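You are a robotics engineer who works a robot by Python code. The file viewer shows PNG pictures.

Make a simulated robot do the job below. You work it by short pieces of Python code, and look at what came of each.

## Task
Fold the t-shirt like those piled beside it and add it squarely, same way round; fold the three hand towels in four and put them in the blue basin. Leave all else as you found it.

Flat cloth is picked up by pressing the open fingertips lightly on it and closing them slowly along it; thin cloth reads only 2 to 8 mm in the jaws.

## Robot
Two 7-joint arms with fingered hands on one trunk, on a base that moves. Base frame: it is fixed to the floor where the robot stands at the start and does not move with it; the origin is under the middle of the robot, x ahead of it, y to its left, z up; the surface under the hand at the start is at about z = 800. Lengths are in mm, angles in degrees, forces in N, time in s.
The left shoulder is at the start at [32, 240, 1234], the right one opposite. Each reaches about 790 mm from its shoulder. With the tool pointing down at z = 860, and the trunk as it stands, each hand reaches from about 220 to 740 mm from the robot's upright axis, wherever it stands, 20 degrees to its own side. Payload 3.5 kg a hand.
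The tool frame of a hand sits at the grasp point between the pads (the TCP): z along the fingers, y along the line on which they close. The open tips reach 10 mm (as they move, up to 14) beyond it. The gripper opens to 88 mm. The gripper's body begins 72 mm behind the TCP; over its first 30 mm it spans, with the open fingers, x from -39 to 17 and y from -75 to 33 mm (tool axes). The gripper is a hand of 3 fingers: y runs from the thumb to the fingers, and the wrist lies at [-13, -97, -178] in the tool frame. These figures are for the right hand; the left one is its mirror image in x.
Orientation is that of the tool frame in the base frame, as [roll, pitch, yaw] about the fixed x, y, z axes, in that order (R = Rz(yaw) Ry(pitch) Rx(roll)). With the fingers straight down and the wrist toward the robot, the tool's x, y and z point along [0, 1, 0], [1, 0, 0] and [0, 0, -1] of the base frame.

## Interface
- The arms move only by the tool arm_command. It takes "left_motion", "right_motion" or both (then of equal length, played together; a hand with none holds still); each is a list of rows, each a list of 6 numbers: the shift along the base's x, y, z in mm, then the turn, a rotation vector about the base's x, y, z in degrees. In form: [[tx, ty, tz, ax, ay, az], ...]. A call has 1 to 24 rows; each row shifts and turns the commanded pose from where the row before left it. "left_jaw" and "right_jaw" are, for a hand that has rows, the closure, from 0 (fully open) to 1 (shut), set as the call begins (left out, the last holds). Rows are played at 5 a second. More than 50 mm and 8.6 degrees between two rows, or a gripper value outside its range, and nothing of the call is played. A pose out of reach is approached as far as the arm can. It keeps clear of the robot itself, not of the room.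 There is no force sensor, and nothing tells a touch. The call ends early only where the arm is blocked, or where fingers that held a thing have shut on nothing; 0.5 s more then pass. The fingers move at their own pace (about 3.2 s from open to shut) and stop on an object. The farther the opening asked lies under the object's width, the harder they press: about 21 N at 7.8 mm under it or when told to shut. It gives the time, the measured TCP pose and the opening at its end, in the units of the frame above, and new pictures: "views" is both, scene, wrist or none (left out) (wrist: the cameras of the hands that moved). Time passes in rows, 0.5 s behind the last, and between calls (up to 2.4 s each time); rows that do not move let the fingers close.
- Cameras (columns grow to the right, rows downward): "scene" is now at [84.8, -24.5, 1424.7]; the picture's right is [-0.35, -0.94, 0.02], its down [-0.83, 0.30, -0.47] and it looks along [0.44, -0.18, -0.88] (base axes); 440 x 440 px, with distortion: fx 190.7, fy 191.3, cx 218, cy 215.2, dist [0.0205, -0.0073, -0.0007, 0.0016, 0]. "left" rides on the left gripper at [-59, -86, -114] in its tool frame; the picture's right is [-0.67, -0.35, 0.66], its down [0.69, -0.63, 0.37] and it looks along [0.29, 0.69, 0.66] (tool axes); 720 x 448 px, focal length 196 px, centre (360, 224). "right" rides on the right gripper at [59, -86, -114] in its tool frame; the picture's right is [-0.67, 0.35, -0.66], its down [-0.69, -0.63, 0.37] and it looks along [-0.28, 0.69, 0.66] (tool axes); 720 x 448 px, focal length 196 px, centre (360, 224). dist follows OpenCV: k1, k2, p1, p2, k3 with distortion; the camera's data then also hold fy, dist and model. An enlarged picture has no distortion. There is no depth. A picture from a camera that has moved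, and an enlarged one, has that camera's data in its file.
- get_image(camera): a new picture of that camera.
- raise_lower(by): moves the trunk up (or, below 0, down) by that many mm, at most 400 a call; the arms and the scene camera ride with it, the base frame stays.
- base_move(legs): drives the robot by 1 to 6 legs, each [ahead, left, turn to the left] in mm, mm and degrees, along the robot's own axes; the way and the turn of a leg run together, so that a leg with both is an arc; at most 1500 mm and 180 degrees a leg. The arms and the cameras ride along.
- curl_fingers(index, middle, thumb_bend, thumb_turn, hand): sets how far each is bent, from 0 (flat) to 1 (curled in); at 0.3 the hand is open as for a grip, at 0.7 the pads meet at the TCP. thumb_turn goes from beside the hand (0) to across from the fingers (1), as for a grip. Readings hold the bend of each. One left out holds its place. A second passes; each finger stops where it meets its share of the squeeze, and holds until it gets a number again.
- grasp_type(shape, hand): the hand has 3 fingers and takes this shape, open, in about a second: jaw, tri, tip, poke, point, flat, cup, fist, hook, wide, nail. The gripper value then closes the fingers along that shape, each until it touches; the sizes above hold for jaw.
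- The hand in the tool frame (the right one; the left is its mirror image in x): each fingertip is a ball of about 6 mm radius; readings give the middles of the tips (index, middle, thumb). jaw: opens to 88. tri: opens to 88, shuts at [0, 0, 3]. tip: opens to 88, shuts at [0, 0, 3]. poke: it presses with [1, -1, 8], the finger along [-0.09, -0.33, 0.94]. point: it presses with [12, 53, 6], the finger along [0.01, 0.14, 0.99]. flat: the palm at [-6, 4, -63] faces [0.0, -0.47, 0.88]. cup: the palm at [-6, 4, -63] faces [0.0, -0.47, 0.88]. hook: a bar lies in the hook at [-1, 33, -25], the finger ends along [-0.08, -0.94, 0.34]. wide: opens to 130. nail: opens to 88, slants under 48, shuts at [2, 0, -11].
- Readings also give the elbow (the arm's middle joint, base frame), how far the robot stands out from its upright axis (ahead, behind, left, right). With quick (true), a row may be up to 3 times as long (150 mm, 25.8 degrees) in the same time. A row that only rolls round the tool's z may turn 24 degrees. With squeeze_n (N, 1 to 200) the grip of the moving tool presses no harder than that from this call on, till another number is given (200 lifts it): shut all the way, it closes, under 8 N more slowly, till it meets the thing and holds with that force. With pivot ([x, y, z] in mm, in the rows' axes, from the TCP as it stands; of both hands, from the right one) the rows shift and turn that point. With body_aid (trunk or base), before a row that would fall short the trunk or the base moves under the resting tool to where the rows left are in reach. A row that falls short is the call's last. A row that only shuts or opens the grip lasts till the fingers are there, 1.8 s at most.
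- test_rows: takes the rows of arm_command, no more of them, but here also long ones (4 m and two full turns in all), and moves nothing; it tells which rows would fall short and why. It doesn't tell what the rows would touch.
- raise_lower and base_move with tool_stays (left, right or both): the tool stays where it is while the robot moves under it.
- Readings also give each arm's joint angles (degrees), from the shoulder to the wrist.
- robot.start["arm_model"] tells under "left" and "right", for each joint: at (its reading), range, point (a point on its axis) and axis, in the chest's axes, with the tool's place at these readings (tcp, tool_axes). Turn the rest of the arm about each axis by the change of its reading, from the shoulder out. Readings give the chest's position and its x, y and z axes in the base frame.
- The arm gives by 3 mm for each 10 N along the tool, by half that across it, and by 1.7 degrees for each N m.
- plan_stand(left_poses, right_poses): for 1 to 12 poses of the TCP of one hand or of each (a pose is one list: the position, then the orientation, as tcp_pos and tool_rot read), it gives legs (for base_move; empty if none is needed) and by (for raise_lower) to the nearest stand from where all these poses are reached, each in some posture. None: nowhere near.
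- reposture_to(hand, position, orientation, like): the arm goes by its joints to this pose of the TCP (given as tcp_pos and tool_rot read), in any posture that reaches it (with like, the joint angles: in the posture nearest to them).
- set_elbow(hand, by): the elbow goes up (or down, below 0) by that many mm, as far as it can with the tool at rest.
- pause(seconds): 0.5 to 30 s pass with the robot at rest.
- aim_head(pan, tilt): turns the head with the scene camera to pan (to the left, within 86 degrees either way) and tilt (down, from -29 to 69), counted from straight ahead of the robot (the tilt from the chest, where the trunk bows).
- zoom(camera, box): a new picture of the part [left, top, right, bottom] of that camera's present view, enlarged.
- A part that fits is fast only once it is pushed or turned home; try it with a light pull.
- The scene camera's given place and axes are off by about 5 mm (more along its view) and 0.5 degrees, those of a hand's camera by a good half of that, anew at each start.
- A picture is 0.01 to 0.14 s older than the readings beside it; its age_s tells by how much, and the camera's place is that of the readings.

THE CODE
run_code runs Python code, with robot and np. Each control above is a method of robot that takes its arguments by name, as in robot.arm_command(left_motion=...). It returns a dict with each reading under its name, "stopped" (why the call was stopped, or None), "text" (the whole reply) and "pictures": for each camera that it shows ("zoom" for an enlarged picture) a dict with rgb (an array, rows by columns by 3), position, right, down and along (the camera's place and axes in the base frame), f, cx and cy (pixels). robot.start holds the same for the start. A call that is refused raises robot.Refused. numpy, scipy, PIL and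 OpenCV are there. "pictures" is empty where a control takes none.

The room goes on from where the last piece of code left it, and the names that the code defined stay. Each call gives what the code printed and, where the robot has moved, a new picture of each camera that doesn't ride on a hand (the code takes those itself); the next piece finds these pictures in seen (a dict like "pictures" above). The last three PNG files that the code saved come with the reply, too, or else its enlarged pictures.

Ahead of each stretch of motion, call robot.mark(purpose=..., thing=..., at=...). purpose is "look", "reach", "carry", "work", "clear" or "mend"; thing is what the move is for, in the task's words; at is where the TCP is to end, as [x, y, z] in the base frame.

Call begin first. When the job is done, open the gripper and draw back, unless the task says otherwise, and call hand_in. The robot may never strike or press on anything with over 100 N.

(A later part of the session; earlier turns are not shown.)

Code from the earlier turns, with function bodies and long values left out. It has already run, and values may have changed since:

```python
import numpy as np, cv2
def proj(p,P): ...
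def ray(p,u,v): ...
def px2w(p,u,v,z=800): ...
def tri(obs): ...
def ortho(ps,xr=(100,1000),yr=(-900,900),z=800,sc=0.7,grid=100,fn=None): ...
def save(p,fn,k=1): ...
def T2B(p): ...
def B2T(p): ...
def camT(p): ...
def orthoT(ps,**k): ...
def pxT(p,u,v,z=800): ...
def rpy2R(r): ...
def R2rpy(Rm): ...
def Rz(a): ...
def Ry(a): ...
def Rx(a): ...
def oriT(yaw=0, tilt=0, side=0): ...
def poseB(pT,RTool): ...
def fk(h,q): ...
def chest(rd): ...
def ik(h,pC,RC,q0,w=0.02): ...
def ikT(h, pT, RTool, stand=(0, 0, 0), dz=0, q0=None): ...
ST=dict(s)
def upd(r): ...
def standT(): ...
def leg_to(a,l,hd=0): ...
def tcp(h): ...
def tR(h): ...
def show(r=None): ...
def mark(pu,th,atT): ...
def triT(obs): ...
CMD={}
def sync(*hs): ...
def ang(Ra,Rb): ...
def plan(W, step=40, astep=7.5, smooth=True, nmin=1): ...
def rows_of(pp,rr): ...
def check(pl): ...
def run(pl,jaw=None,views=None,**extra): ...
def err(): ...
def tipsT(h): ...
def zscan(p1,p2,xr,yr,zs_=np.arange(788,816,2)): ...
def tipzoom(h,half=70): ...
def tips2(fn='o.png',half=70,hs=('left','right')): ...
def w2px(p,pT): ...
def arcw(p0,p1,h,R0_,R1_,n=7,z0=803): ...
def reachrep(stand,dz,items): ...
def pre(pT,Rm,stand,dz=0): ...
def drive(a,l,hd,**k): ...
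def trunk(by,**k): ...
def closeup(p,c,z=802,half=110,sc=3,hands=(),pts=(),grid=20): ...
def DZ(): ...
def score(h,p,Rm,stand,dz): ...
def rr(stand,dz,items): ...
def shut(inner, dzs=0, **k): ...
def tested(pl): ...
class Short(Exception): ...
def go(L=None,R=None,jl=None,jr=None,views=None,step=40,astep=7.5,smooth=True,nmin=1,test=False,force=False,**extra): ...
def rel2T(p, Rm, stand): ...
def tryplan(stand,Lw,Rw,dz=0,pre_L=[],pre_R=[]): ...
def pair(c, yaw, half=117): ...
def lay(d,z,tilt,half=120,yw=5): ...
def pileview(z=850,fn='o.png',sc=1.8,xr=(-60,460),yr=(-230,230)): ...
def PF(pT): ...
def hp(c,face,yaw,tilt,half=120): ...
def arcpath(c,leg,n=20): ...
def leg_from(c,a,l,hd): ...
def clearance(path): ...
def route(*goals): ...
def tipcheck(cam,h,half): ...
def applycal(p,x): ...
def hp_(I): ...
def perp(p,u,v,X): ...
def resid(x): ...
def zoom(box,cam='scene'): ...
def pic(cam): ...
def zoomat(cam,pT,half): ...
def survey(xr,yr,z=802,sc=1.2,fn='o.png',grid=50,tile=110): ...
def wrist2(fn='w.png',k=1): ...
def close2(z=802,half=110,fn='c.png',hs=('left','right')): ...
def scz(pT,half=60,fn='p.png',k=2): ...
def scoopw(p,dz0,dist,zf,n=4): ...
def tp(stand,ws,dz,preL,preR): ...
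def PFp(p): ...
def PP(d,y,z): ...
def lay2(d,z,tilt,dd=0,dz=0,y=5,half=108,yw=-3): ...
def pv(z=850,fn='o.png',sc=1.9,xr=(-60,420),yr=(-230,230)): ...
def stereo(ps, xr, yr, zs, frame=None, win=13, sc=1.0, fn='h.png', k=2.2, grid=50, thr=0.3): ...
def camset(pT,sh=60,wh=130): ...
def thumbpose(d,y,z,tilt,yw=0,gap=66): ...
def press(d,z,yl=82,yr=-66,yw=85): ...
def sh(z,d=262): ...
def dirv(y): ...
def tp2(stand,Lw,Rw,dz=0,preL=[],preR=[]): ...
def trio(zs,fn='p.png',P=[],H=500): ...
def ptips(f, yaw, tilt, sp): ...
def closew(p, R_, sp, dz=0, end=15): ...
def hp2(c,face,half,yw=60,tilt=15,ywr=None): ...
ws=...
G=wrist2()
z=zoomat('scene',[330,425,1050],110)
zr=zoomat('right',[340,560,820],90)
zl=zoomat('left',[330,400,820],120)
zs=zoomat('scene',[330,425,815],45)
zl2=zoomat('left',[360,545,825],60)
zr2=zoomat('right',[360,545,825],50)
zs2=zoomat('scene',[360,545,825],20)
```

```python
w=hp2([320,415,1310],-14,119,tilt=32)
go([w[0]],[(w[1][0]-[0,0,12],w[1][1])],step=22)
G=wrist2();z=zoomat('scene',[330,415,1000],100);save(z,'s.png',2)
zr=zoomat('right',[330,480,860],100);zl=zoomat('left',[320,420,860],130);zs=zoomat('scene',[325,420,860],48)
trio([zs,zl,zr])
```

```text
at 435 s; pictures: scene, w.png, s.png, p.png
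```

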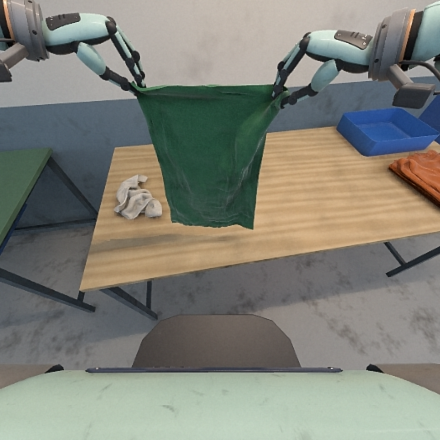

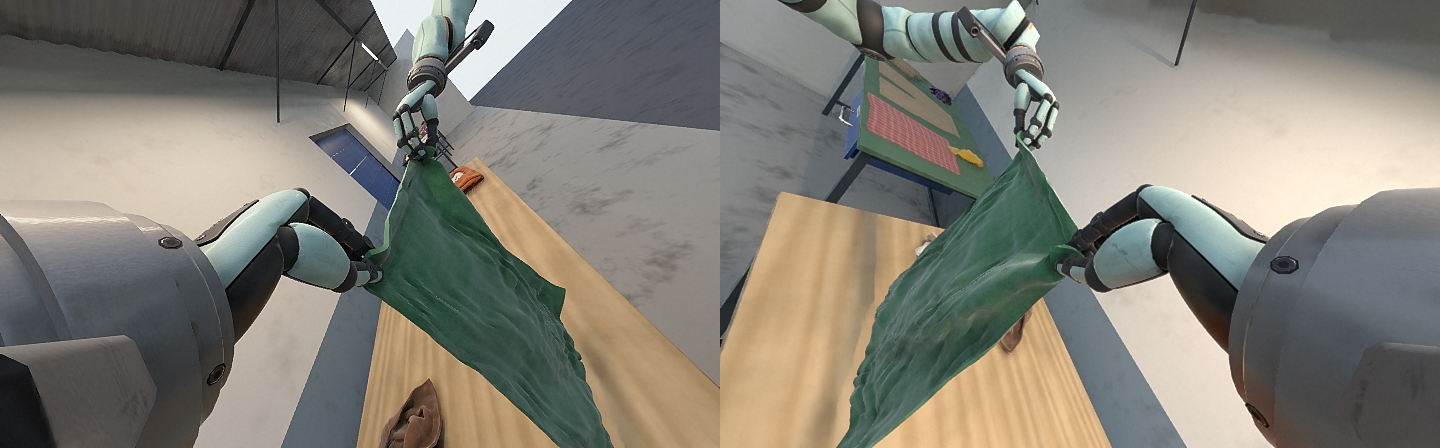

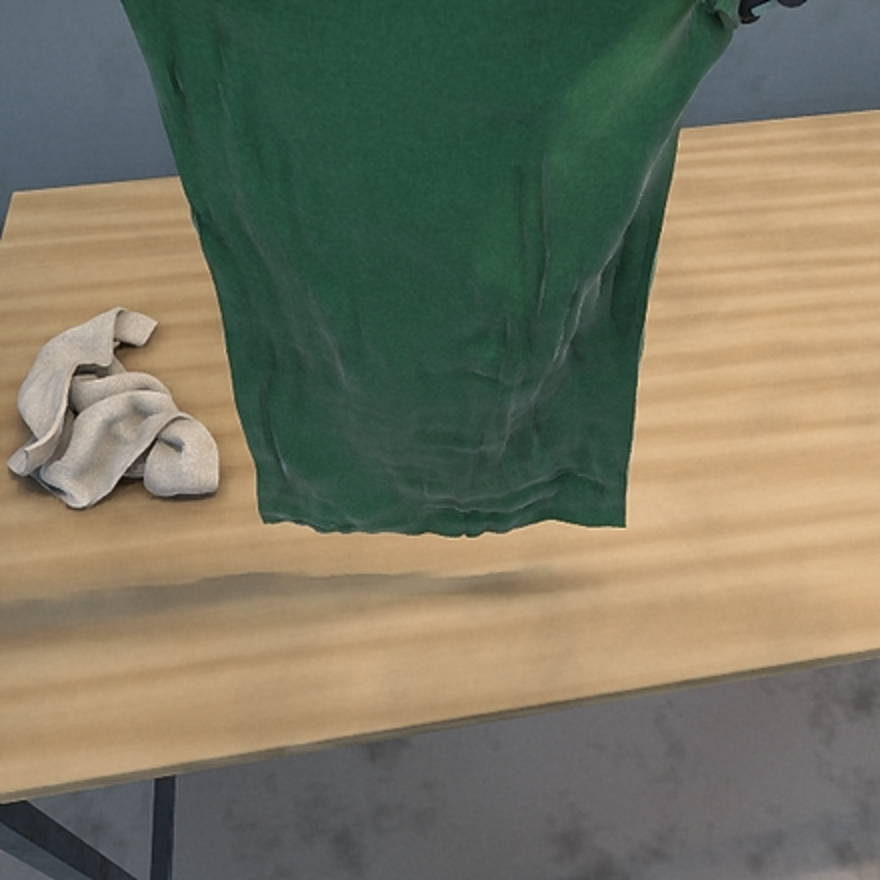

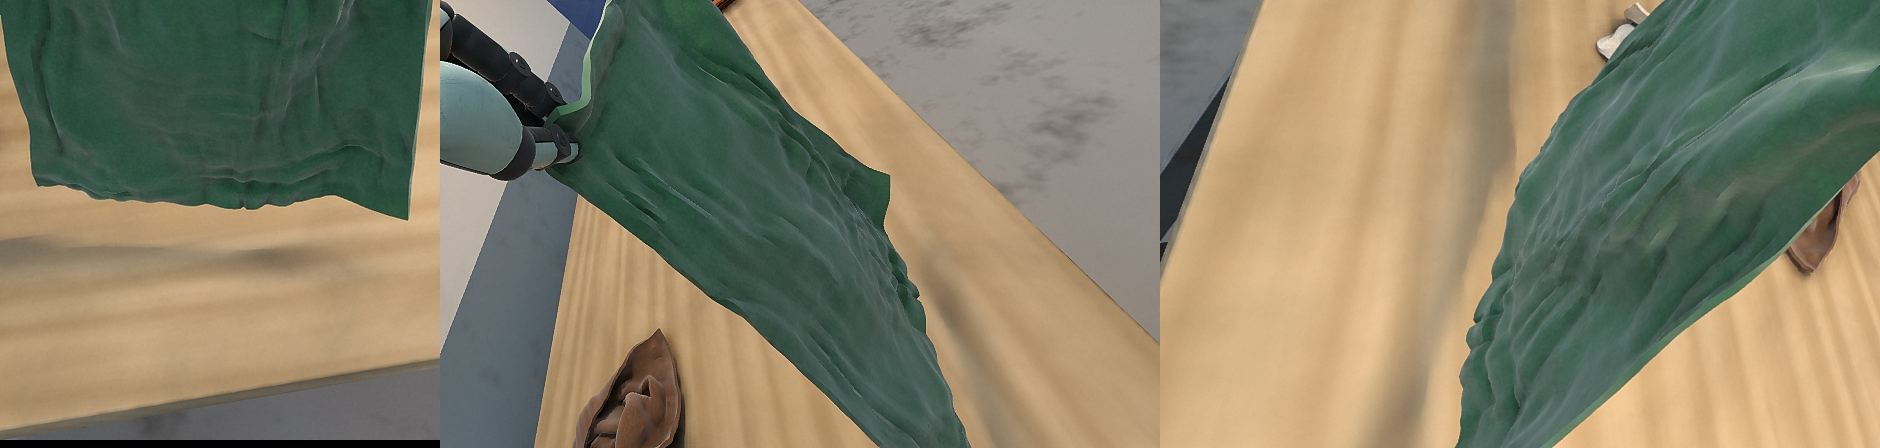

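```python
print(triT([(zs,408,219),(zl,450,175)]),triT([(zs,243,208),(zl,478,297),(zr,1475-1160,320)]),tcp('left'),tcp('right'))
print([pxT(zs,38,185,zz).round() for zz in (870,890,910)])
F1=-20;P0=np.array([305.,420,0]);U=dirv(F1);V=dirv(F1+90)
def zz_(s,h,tilt=20,half=118,dh=12,y=0,yw=55,ds=0):
    c=P0+U*s+V*y+[0,0,800+h]
    return (c+V*half+[0,0,dh/2]-U*ds/2,oriT(F1-yw,tilt)),(c-V*half-[0,0,dh/2]+U*ds/2,oriT(F1+yw,tilt))
Lh=412
zig=[zz_(-30,470,30),zz_(-30,425,28),zz_(25,392,26),zz_(110,325,22),zz_(215,225,18)]
zag=[zz_(185,205,16),zz_(110,140,14,dh=8),zz_(50,70,12,dh=4),zz_(30,25,10,dh=0)]
pl=go([w[0] for w in zig+zag],[w[1] for w in zig+zag],test=True,step=30)
```

```text
(array([281.5, 288.5, 899.9]), [array([-0.4,  0.6]), array([-0.6, -0.3])]) (array([328.1, 401.5, 876.6]), [array([ 0.7, -2.2]), array([-0.1,  1. ]), array([-4.3,  1.4])]) [ 346.34001422  530.65797323 1310.2       ] [ 289.60986151  299.17721858 1298.7       ]
[array([379., 557., 870.]), array([364., 554., 890.]), array([350., 551., 910.])]
rows 24 right hand would fall short: row 1, 2 (row 1: joint 3 at its end (1 is at the shoulder); short by 5.0 mm and 1.0 degrees; another posture of the arm reaches the last pose; with body_aid the robot looks for a place from which the rows are in reach)
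left
at 436 s; pictures: scene
```

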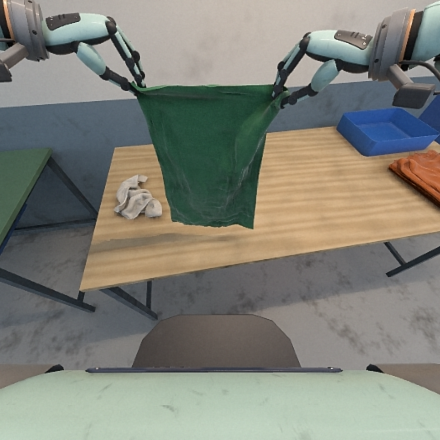

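```python
P0=np.array([325.,410,0])
zig=[zz_(-30,470,30,dh=16),zz_(-25,432,28,dh=16),zz_(30,400,26,dh=16),zz_(115,332,22,dh=16),zz_(210,240,18,dh=14)]
mark('work','green hand towel',list(zig[-1][0][0]))
go([w[0] for w in zig],[w[1] for w in zig],step=[25,18,22,28,26])
ps=survey((220,640),(180,640),z=803,sc=1.8);G=wrist2()
```

```text
at 441 s; pictures: scene, o.png, w.png
```

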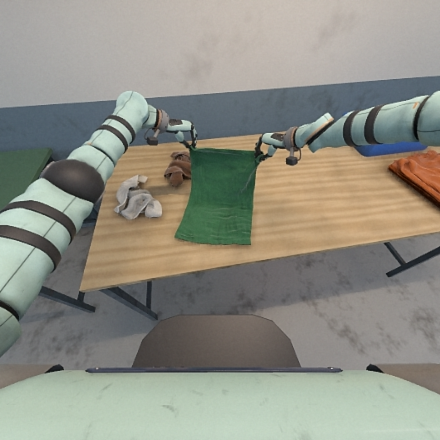

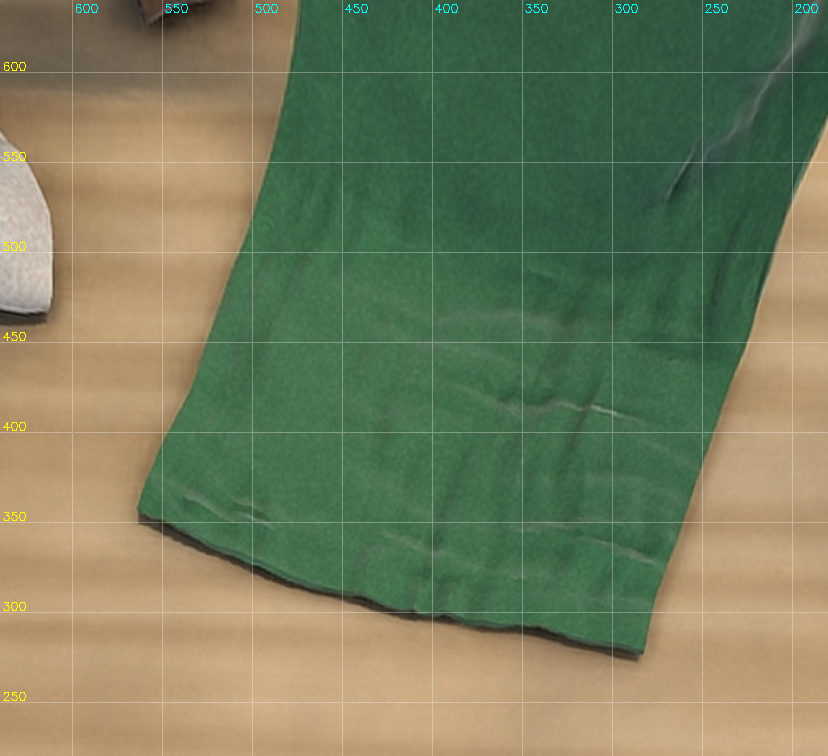

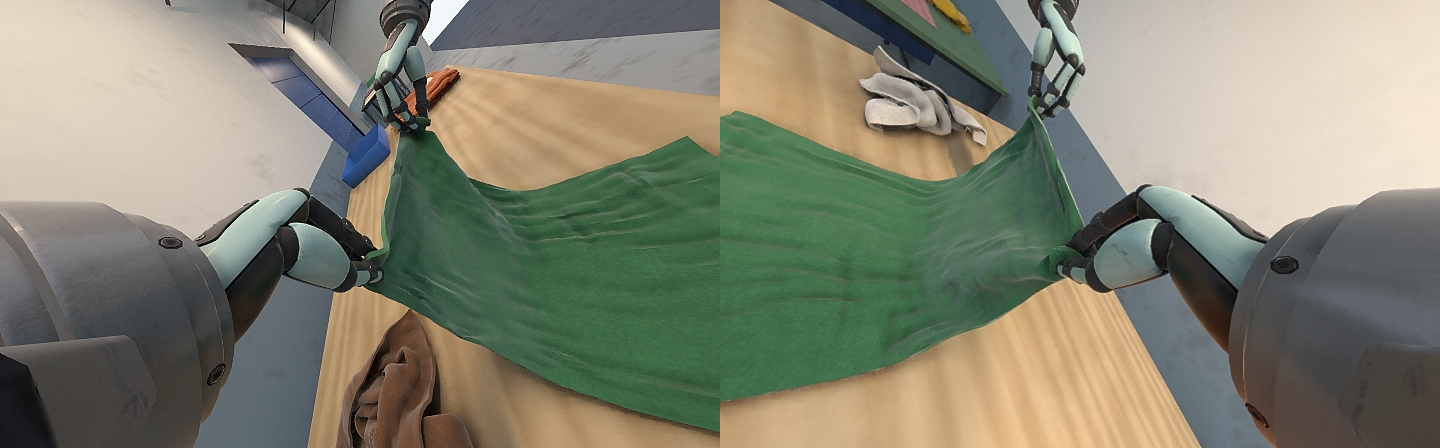

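```python
def backfold(fl,fr,face,hs=(218,160,85,26),ts=(0.14,0.5,0.84,1),tilts=(18,18,20,22),ywl=55,ywr=55):
    l0,r0=CMD['left'][0],CMD['right'][0];L=[];R=[]
    for h,t,tl in zip(hs,ts,tilts):
        a=l0+(np.r_[fl,0]-l0)*t;b=r0+(np.r_[fr,0]-r0)*t;dz=(l0[2]-r0[2])*(1-t)
        a[2]=800+h+dz/2;b[2]=800+h-dz/2
        L.append((a,oriT(face-ywl,tl)));R.append((b,oriT(face+ywr,tl)))
    return L,R
L,R=backfold([369,536],[321,301],-17)
mark('work','green hand towel',list(L[-1][0]))
go(L,R,step=[22,28,26,18])
ps=survey((220,640),(180,640),z=806,sc=1.8);tips2('p.png',half=120)
```

```text
at 444 s; pictures: scene, o.png, p.png
```

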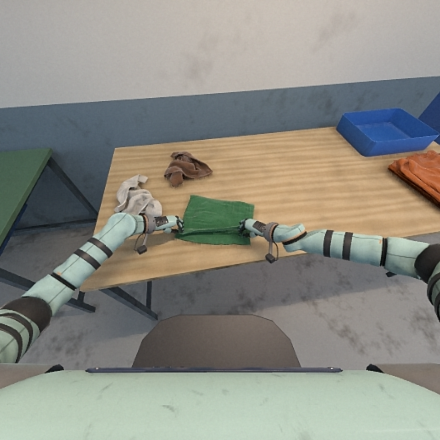

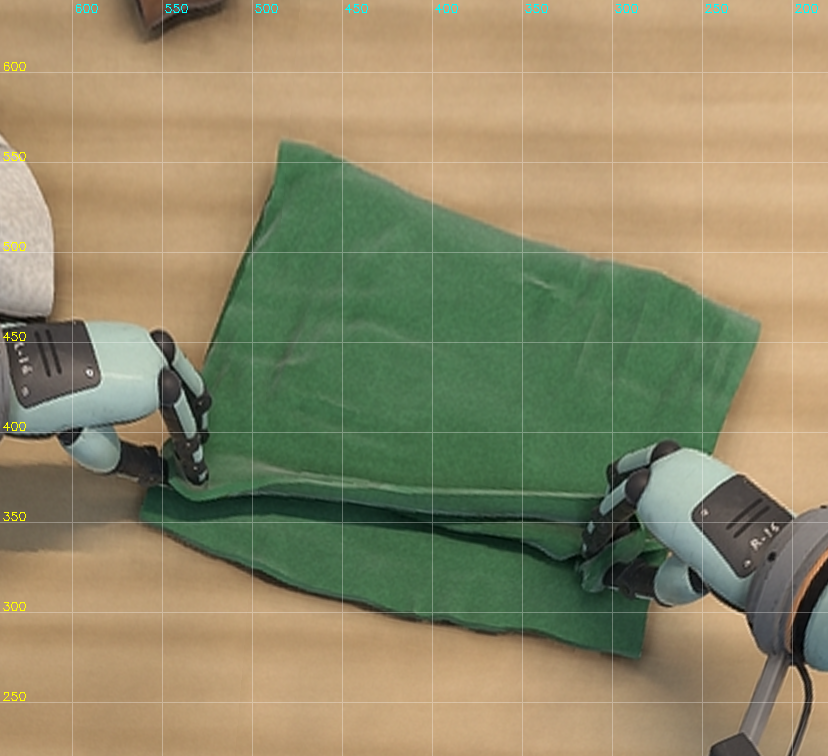

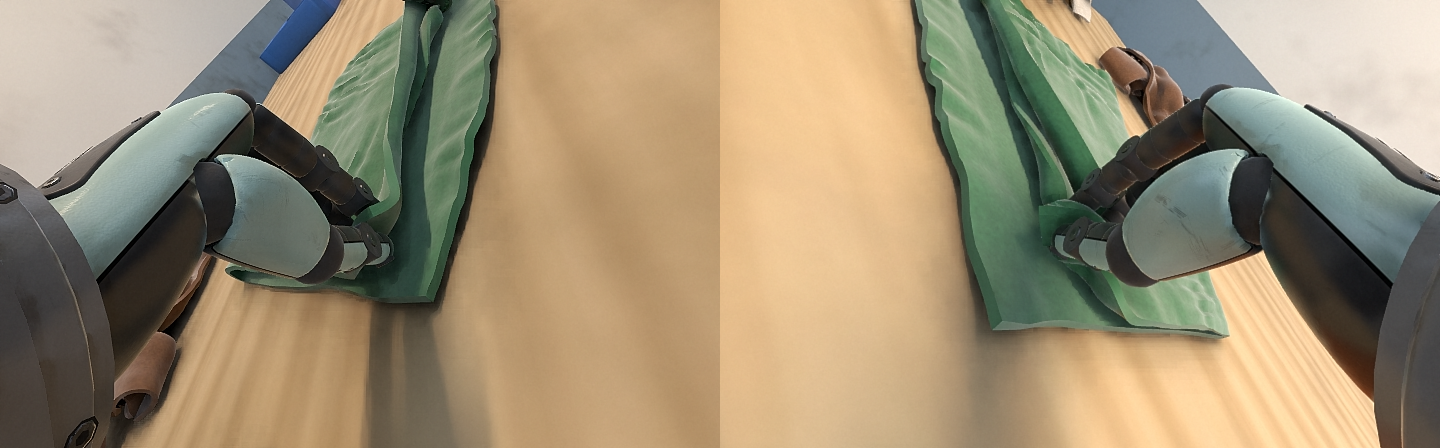

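```python
u=dirv(-19);l0,r0=CMD['left'][0].copy(),CMD['right'][0].copy();v=dirv(71)
mark('mend','green hand towel',list(r0+u*8))
L=[(l0+u*25+[0,0,50],),(l0+u*60+[0,0,60],),(l0+u*25+[0,0,35],),(l0-u*2+[0,0,-4],)]
R=[(r0+u*35+[0,0,90],),(r0+u*100+[0,0,100],),(r0+u*50+[0,0,50],),(r0+u*6+[0,0,-4],)]
go(L,R,step=[30,25,25,20])
ps=survey((220,640),(180,640),z=806,sc=1.8);tips2('p.png',half=120)
```

```text
at 447 s; pictures: scene, o.png, p.png
```

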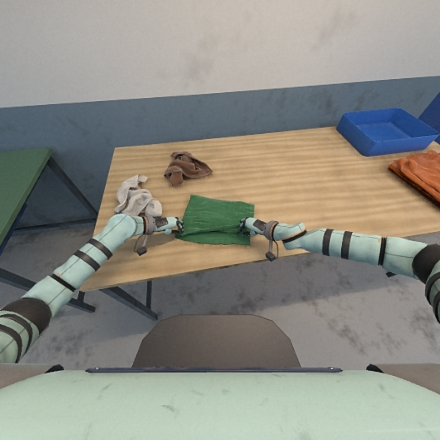

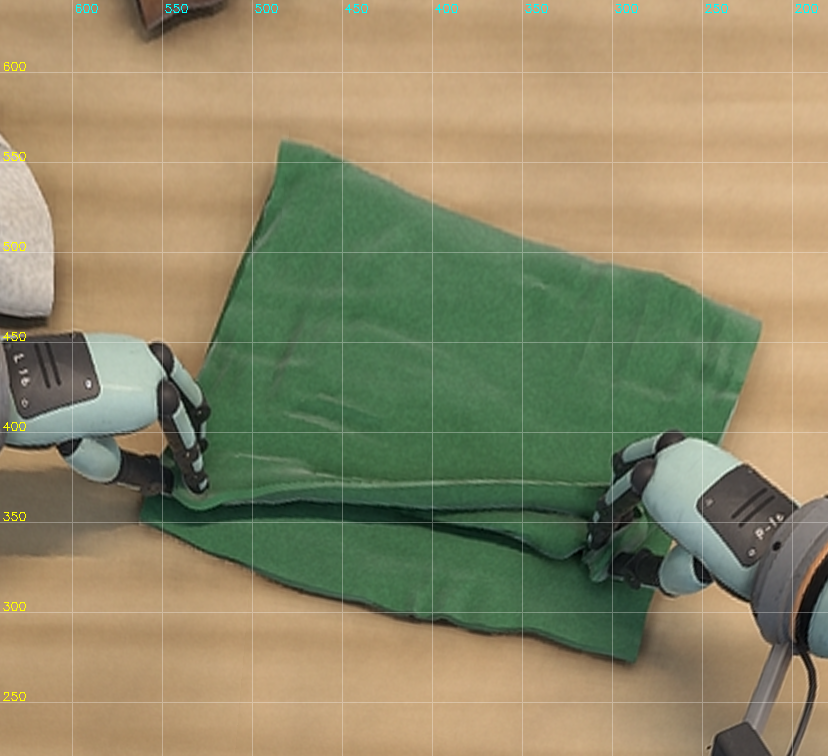

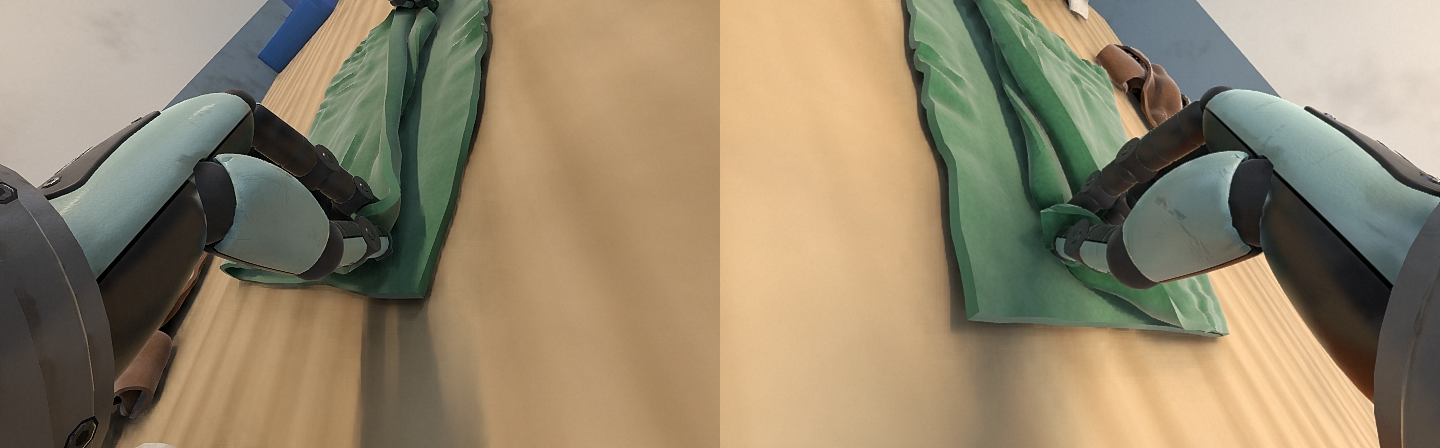

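```python
l0,r0=CMD['left'][0].copy(),CMD['right'][0].copy()
mark('clear','green hand towel',list(l0+[0,40,60]))
dl=-dirv(-72);dr=-dirv(38)
go([(l0+dl*14+[0,0,6],),(l0+dl*35+[0,0,25],),(l0+dl*55+[0,0,70],)],[(r0+dr*14+[0,0,6],),(r0+dr*32+[0,0,25],),(r0+dr*50+[0,0,70],)],jl=0.5,jr=0.5,step=[2.5,10,20])
ps=survey((220,640),(180,640),z=806,sc=1.8);tips2('p.png',half=150)
```

```text
at 451 s; pictures: scene, o.png, p.png
```

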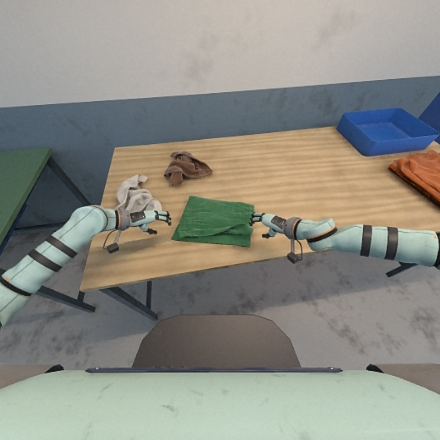

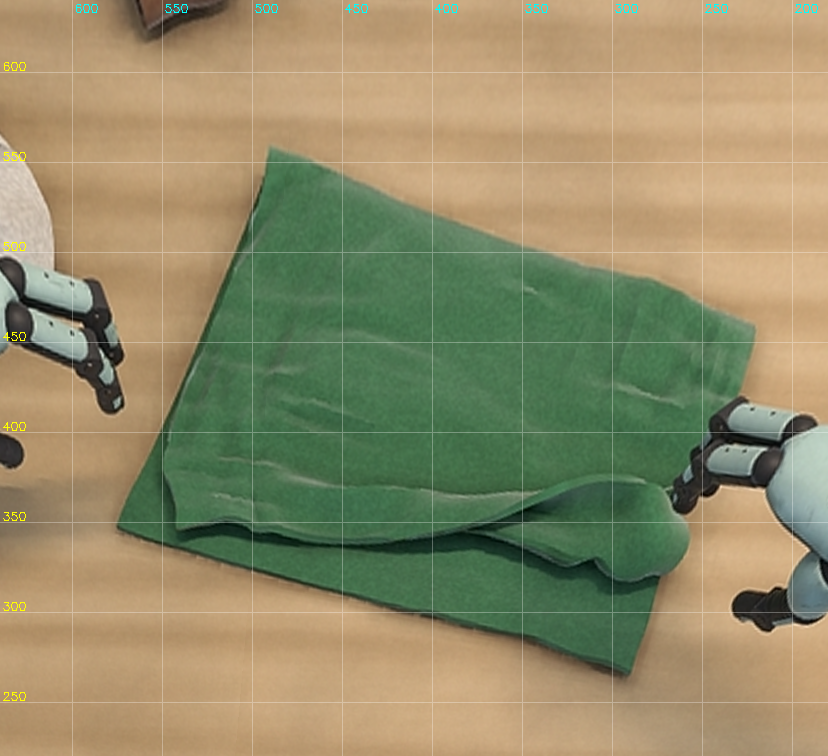

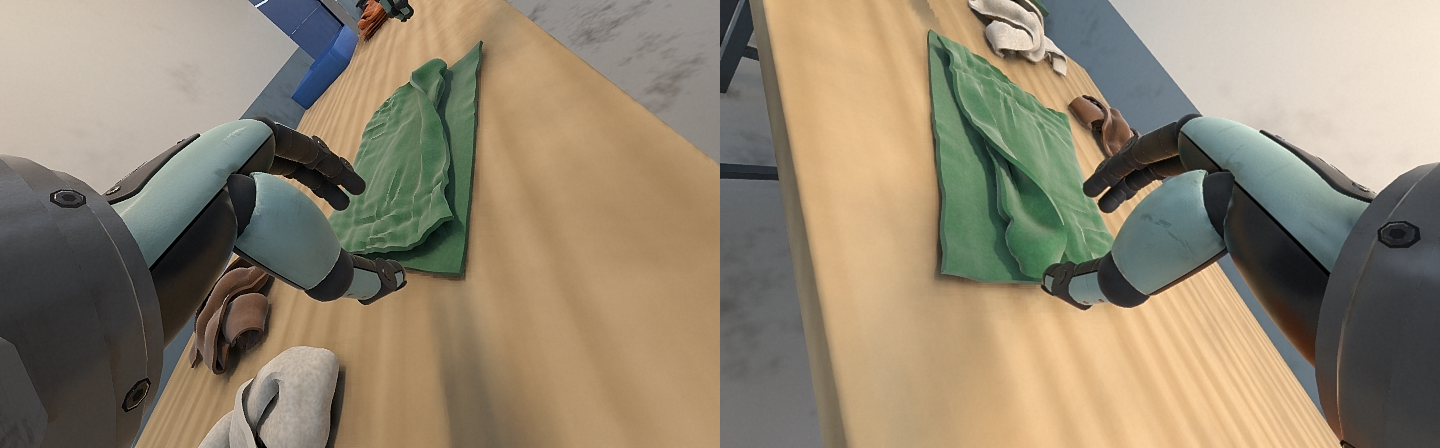

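```python
c=[335,310,815]
z1=zoomat('scene',c,24);z2=zoomat('right',c,75);z3=zoomat('left',c,40)
save(z1,'s.png',2);trio([z2,z3])
```

```text
at 451 s; pictures: s.png, p.png
```

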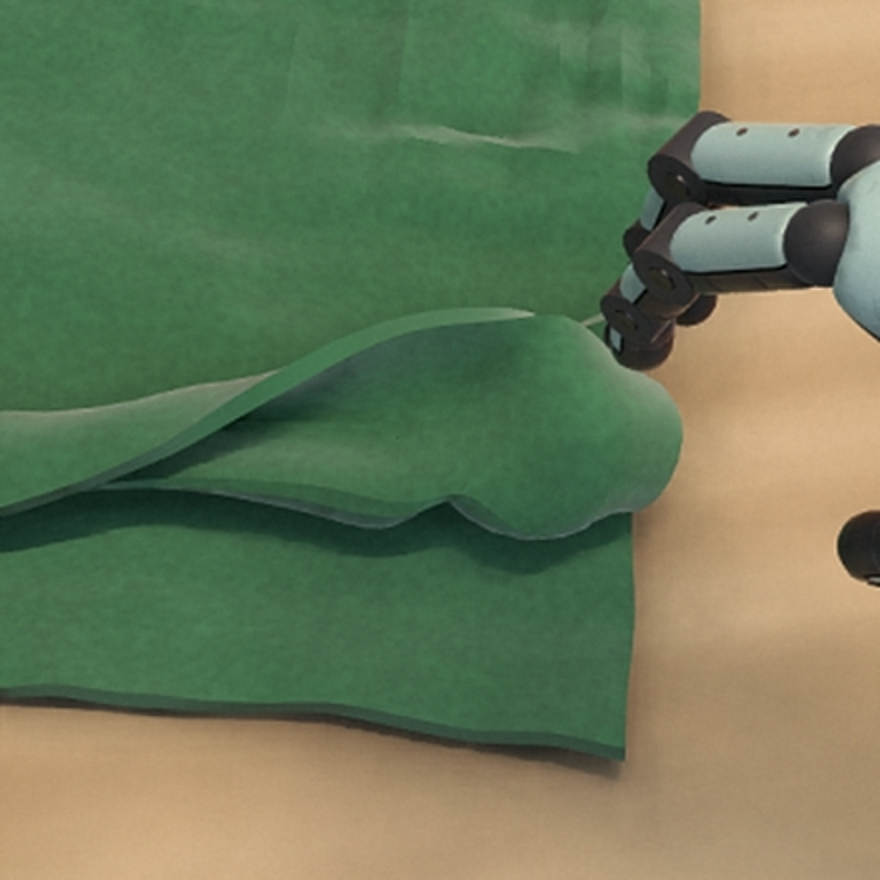

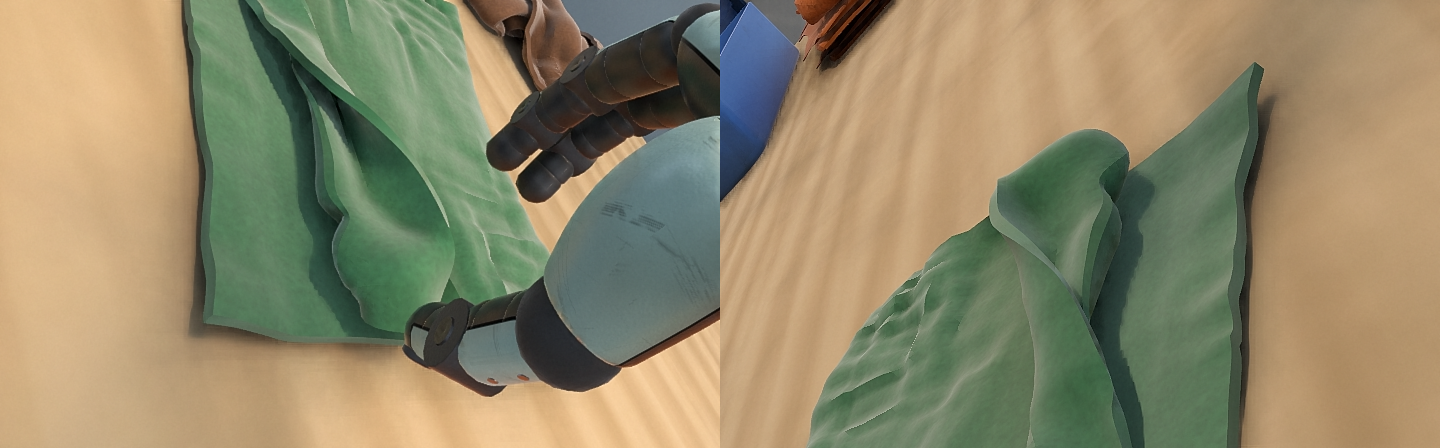

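```python
def fing(a,l,z,yaw=-12,tilt=-20,sp=96): return ptips([a,l,z],yaw,tilt,sp)
W=[fing(405,272,868,10,-8),fing(406,286,835),fing(397,291,816),fing(362,302,816),fing(328,313,823),fing(280,326,824),fing(262,322,860,tilt=-12)]
mark('work','green hand towel',list(W[5][0]))
go(None,W,test=True)
go(None,W[:3],jr=0.05,step=[12,14,9])
print(tipsT('right').round(1));tips2('p.png',half=110,hs=('right',))
go(None,W[3:],step=[13,13,15,20])
ps=survey((220,640),(180,640),z=806,sc=1.8);trio([zoomat('left',[330,400,810],110)],'w.png')
```

```text
rows 14 OK
[[394.9 297.3 817. ]
 [392.2 283.8 816.5]
 [307.4 310.8 850.1]]
at 456 s; pictures: scene, p.png, o.png, w.png
```

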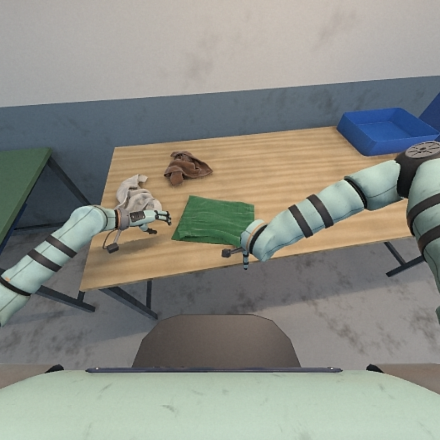

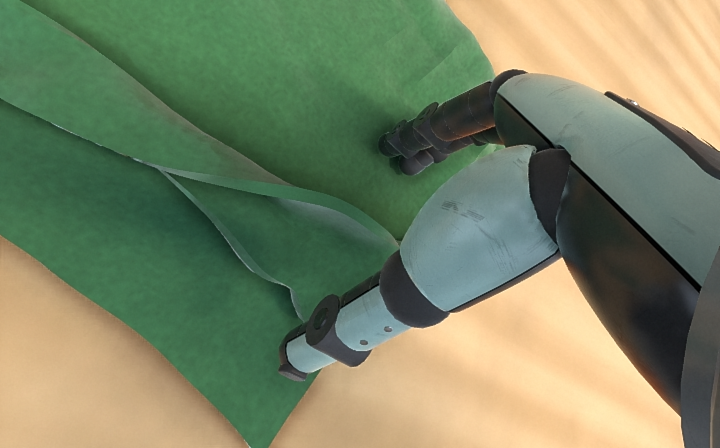

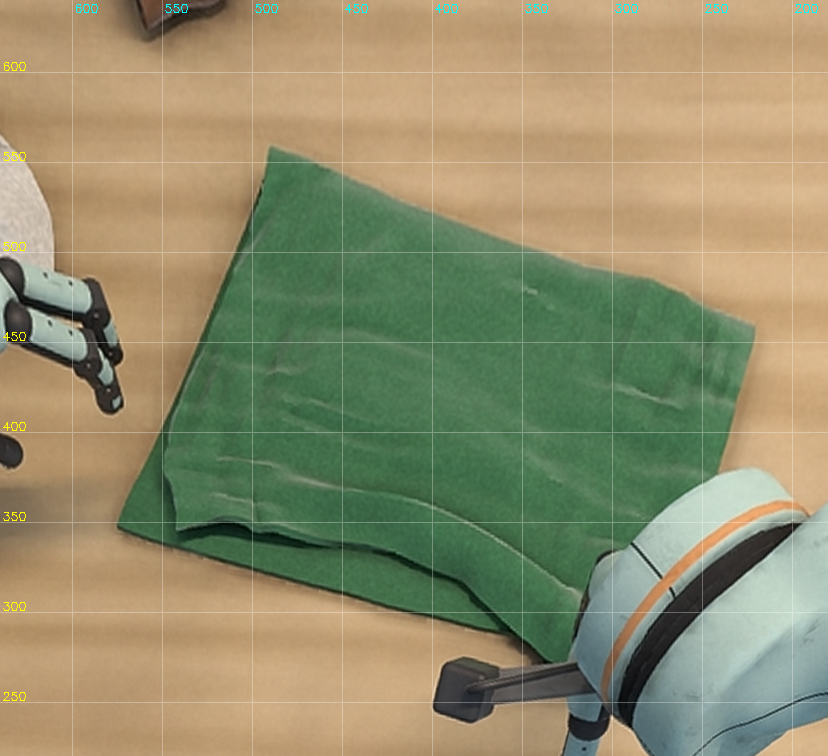

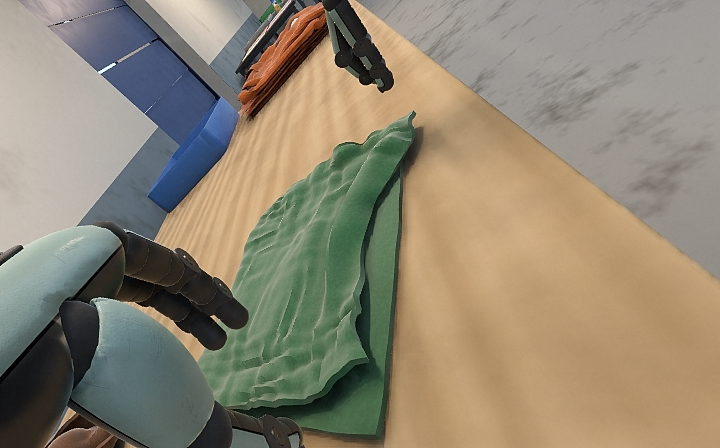

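```python
def bp(a,z,tilt,l=-625,half=74,side=8,yw=3,face=0):
    p,q=pair([a,l,z],face,half);return (p,oriT(face-yw,tilt,-side)),(q,oriT(face+yw,tilt,side))
w=bp(800,960,30);print(w[0][1]@np.array([-59,-86,-114])+w[0][0],w[1][1]@np.array([59,-86,-114])+w[1][0])
def tlast(stand,w,dz=0):
    mid=hp2(np.r_[standT()[:2]+dirv(standT()[2])[:2]*480,1000],standT()[2],120,yw=0,tilt=10)
    pl=plan({'left':[mid[0],pre(w[0][0],w[0][1],stand,dz)],'right':[mid[1],pre(w[1][0],w[1][1],stand,dz)]},45,8);ok,t=tested(pl)
    print(stand,w[0][0].round(),'OK' if ok else [x[x.find('(row'):][:140] for x in t.split('\n') if 'fall short' in x])
for a,z,t in [(840,960,40),(820,960,35),(800,960,30),(780,930,20),(740,880,8),(715,842,0)]:
    tlast((15,-590,0),bp(a,z,t))
print(clearance([np.array([15,-590,0.])]),clearance([np.array([20,-575,0.])]))
```

```text
[ 666.05013179 -594.71965295 1023.39577867] [ 666.05013179 -655.28034705 1023.39577867]
(15, -590, 0) [ 840. -551.  960.] ['(row 20: the arm is stretched; short by 11.0 mm and 1.0 degrees; the last pose is in reach with the trunk moved by -200.0 mm; with body_aid ', '(row 21: the arm is stretched; short by 47.0 mm and 3.0 degrees; the last pose is in reach with the trunk moved by -150.0 mm; with body_aid ']
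(15, -590, 0) [ 820. -551.  960.] ['(row 21: the arm is stretched; short by 42.0 mm and 2.0 degrees; the last pose is in reach with the trunk moved by -150.0 mm; with body_aid ', '(row 21: the arm is stretched; short by 28.0 mm and 2.0 degrees; the last pose is in reach with the trunk moved by -150.0 mm; with body_aid ']
(15, -590, 0) [ 800. -551.  960.] ['(row 20: the arm is stretched; short by 26.0 mm and 1.0 degrees; the last pose is in reach with the trunk moved by -150.0 mm; with body_aid ', '(row 20: the arm is stretched; short by 12.0 mm and 1.0 degrees; the last pose is in reach with the trunk moved by -100.0 mm; with body_aid ']
(15, -590, 0) [ 780. -551.  930.] ['(row 20: the arm is stretched; short by 28.0 mm and 1.0 degrees; the last pose is in reach with the trunk moved by -150.0 mm; with body_aid ', '(row 20: the arm is stretched; short by 16.0 mm and 1.0 degrees; the last pose is in reach with the trunk moved by -100.0 mm; with body_aid ']
(15, -590, 0) [ 740. -551.  880.] ['(row 19: the arm is stretched; short by 24.0 mm and 1.0 degrees; the last pose is in reach with the trunk moved by -150.0 mm; with body_aid ', '(row 19: the arm is stretched; short by 11.0 mm and 0.0 degrees; the last pose is in reach with the trunk moved by -100.0 mm; with body_aid ']
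(15, -590, 0) [ 715. -551.  842.] ['(row 19: the arm is stretched; short by 31.0 mm and 1.0 degrees; the last pose is in reach with the trunk moved by -150.0 mm; with body_aid ', '(row 19: the arm is stretched; short by 18.0 mm and 1.0 degrees; the last pose is in reach with the trunk moved by -100.0 mm; with body_aid ']
(28, 26) (43, 21)
at 456 s; pictures: scene
```

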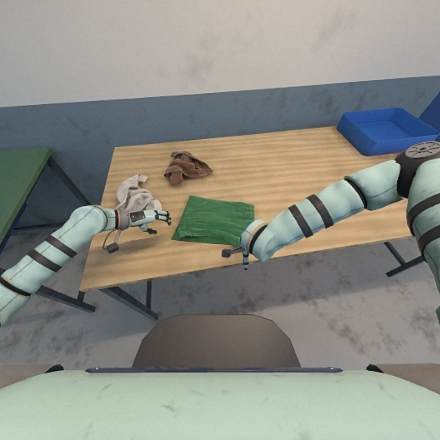

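```python
def midp(N,F,z,face,side=8,yw=3,tilt=0): return (np.r_[N,z],oriT(face-yw,tilt,-side)),(np.r_[F,z],oriT(face+yw,tilt,side))
N=np.array([350.,414]);Fp=np.array([489.,365])
for s in [(-10,100,50),(-10,60,55),(-10,140,45),(-20,40,60)]:
  for dz in (-80,-150):
    ws=[midp(N,Fp,z,71) for z in (900,850,812)]+[midp(N+dirv(71)[:2]*20,Fp+dirv(71)[:2]*20,812,71),midp(N,Fp,1000,71,tilt=15)]
    mid=hp2(np.r_[standT()[:2]+dirv(standT()[2])[:2]*450,960],standT()[2],130,yw=10,tilt=5)
    tp2(s,[w[0] for w in ws],[w[1] for w in ws],dz,[mid[0]],[mid[1]])
  print(route(s)[1])
```

```text
(-10, 100, 50) -80 30 OK
(-10, 100, 50) -150 31 OK
(187, 25)
(-10, 60, 55) -80 31 OK
(-10, 60, 55) -150 31 OK
(189, 26)
(-10, 140, 45) -80 29 OK
(-10, 140, 45) -150 30 ["left hand would fall short: row 23, 24 (row 23: the arm would meet the robot's body; short by 7.0 mm and "]
(185, 25)
(-20, 40, 60) -80 32 OK
(-20, 40, 60) -150 33 OK
(190, 38)
at 456 s; pictures: scene
```

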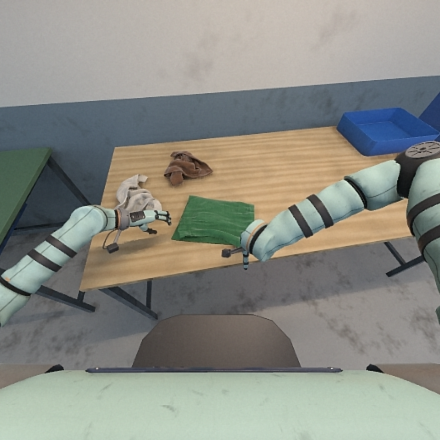

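```python
S=(-22,60,55);mark('reach','green hand towel',[350,414,900])
w=midp(N-dirv(71)[:2]*30,Fp-dirv(71)[:2]*30,915,71)
l0,r0=CMD['left'][0],CMD['right'][0]
go([(l0+[0,0,70],),pre(w[0][0],w[0][1],S,-120)],[(r0+[10,-10,80],),pre(w[1][0],w[1][1],S,-120)],jl=0.5,jr=0.5,step=45)
legs,cl=route(S);print(cl)
r=upd(robot.base_move(legs=legs));sync();print(r.get('stopped'),standT())
ps=survey((220,640),(180,640),z=806,sc=1.8)
trunk(-120);print(DZ(),tcp('left'),tcp('right'))
G=wrist2();orthoT(G,xr=(220,640),yr=(180,640),z=806,sc=1.8,grid=50,fn='p.png')
```

```text
(189, 38)
None [-31.06416266  67.64434786  54.5       ]
-122.40000000000009 [340.41271902 385.27559062 916.7       ] [480.23603017 334.50304233 917.3       ]
at 465 s; pictures: scene, o.png, w.png, p.png
```

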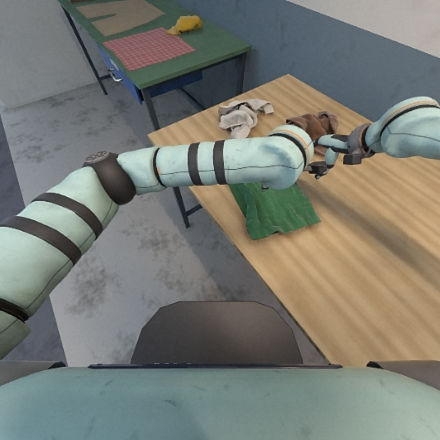

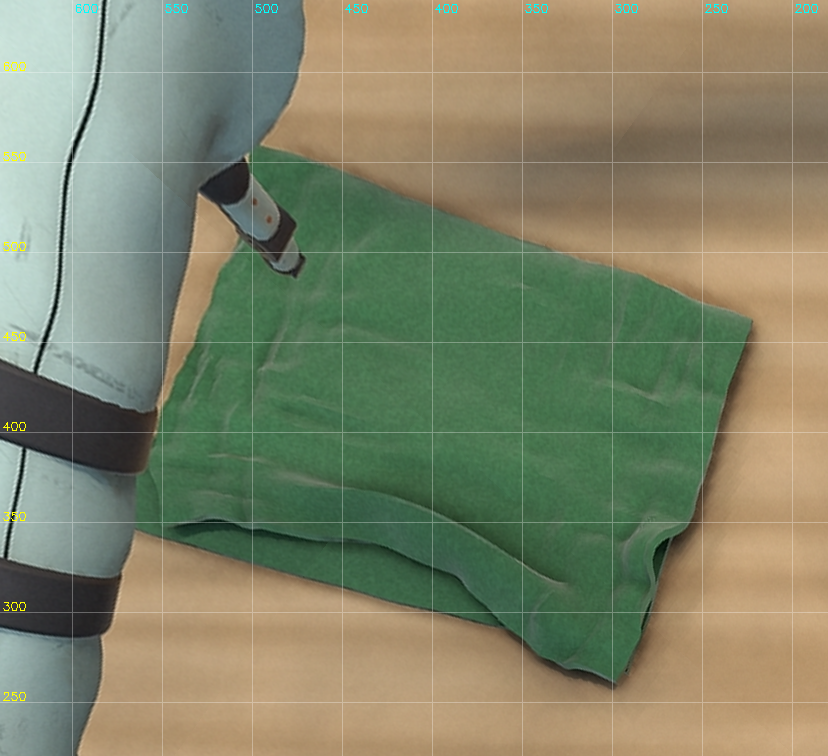

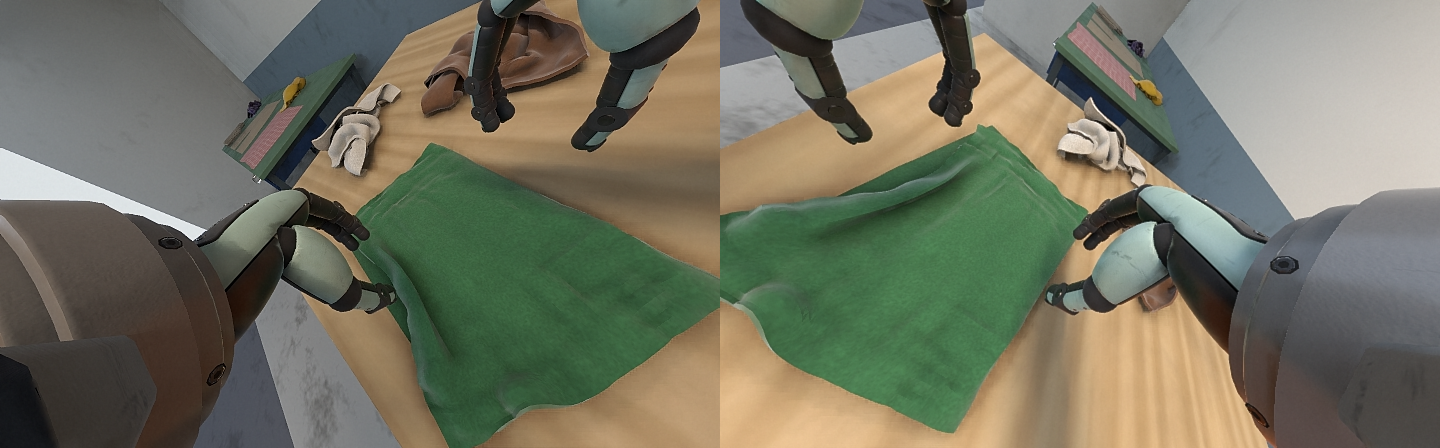

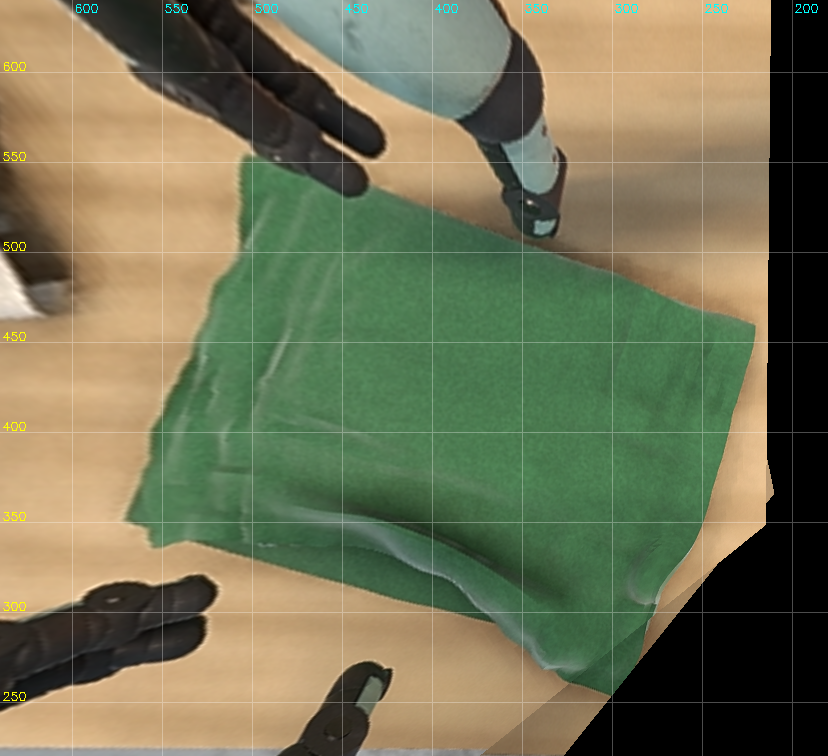

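```python
N=np.array([344.,419]);Fp=np.array([486.5,367]);F2=70
mark('reach','green hand towel',[344,419,814])
u=dirv(-20)[:2]
ws=[midp(N+u*8,Fp+u*4,850,F2),midp(N+u*6,Fp+u*2,826,F2),midp(N,Fp,814,F2)]
go([w[0] for w in ws],[w[1] for w in ws],jl=0.45,jr=0.45,step=[25,12,7])
print(tcp('left'),tcp('right'),tipsT('left').round(1),tipsT('right').round(1))
tips2('s.png',half=100)
mark('work','green hand towel',[344,419,990])
go([(CMD['left'][0],)],[(CMD['right'][0],)],jl=1,jr=1,nmin=9)
print(tcp('left'),tcp('right'),ST['left_finger_gap'],ST['right_finger_gap'])
tips2('p.png',half=100)
```

```text
[344.42409281 418.90190294 815.9       ] [487.29186009 368.02311489 815.3       ] [[361.6 444.5 812.6]
 [348.4 448.5 811.8]
 [336.  390.2 814.7]] [[491.8 397.8 813.6]
 [504.  394.  811.2]
 [478.1 340.2 812.9]]
[343.59065387 419.11492765 816.3       ] [485.7752845  368.61472159 815.6       ] 0.0 0.0
at 471 s; pictures: scene, s.png, p.png
```

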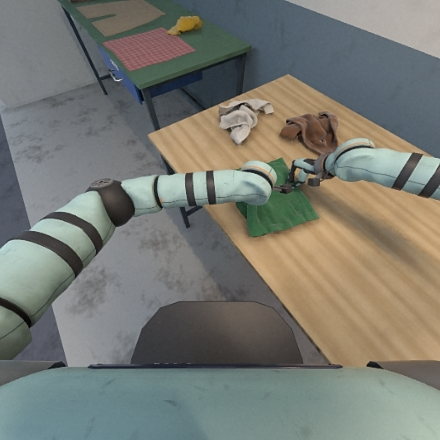

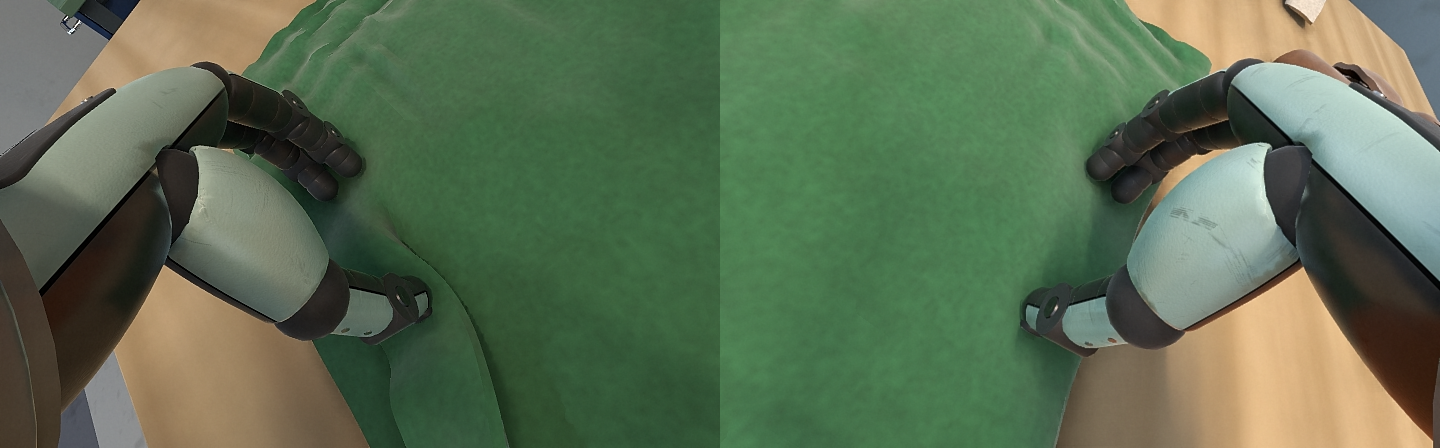

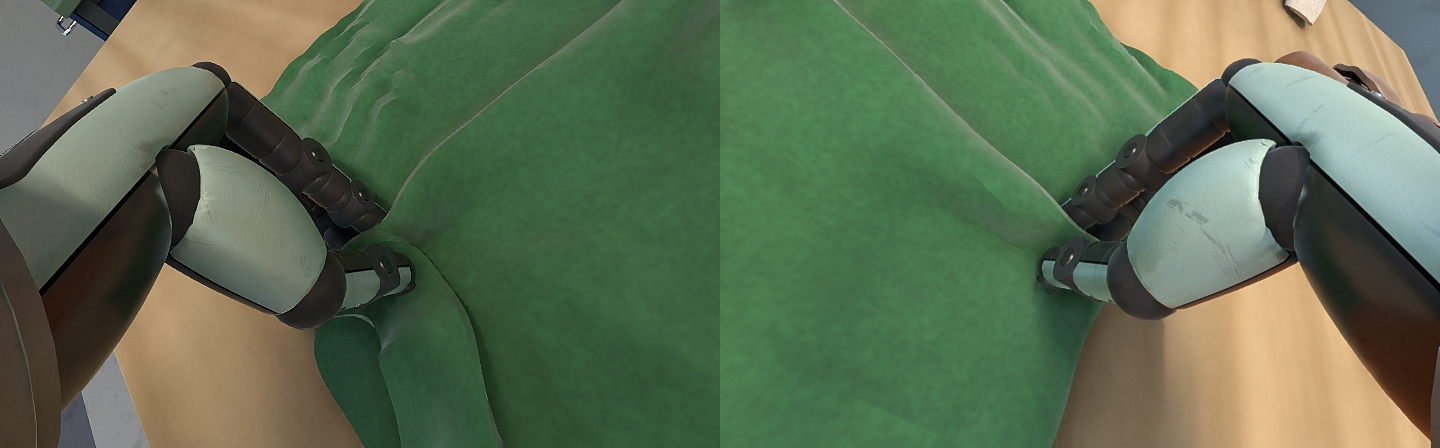

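```python
ws=[midp(N,Fp,830,F2),midp(N,Fp,885,F2)]
go([w[0] for w in ws],[w[1] for w in ws],step=[8,18])
print(ST['left_finger_gap'],ST['right_finger_gap'])
G=wrist2();save(zoomat('scene',[410,390,840],60),'s.png',2)
```

```text
0.0 0.0
at 474 s; pictures: scene, w.png, s.png
```

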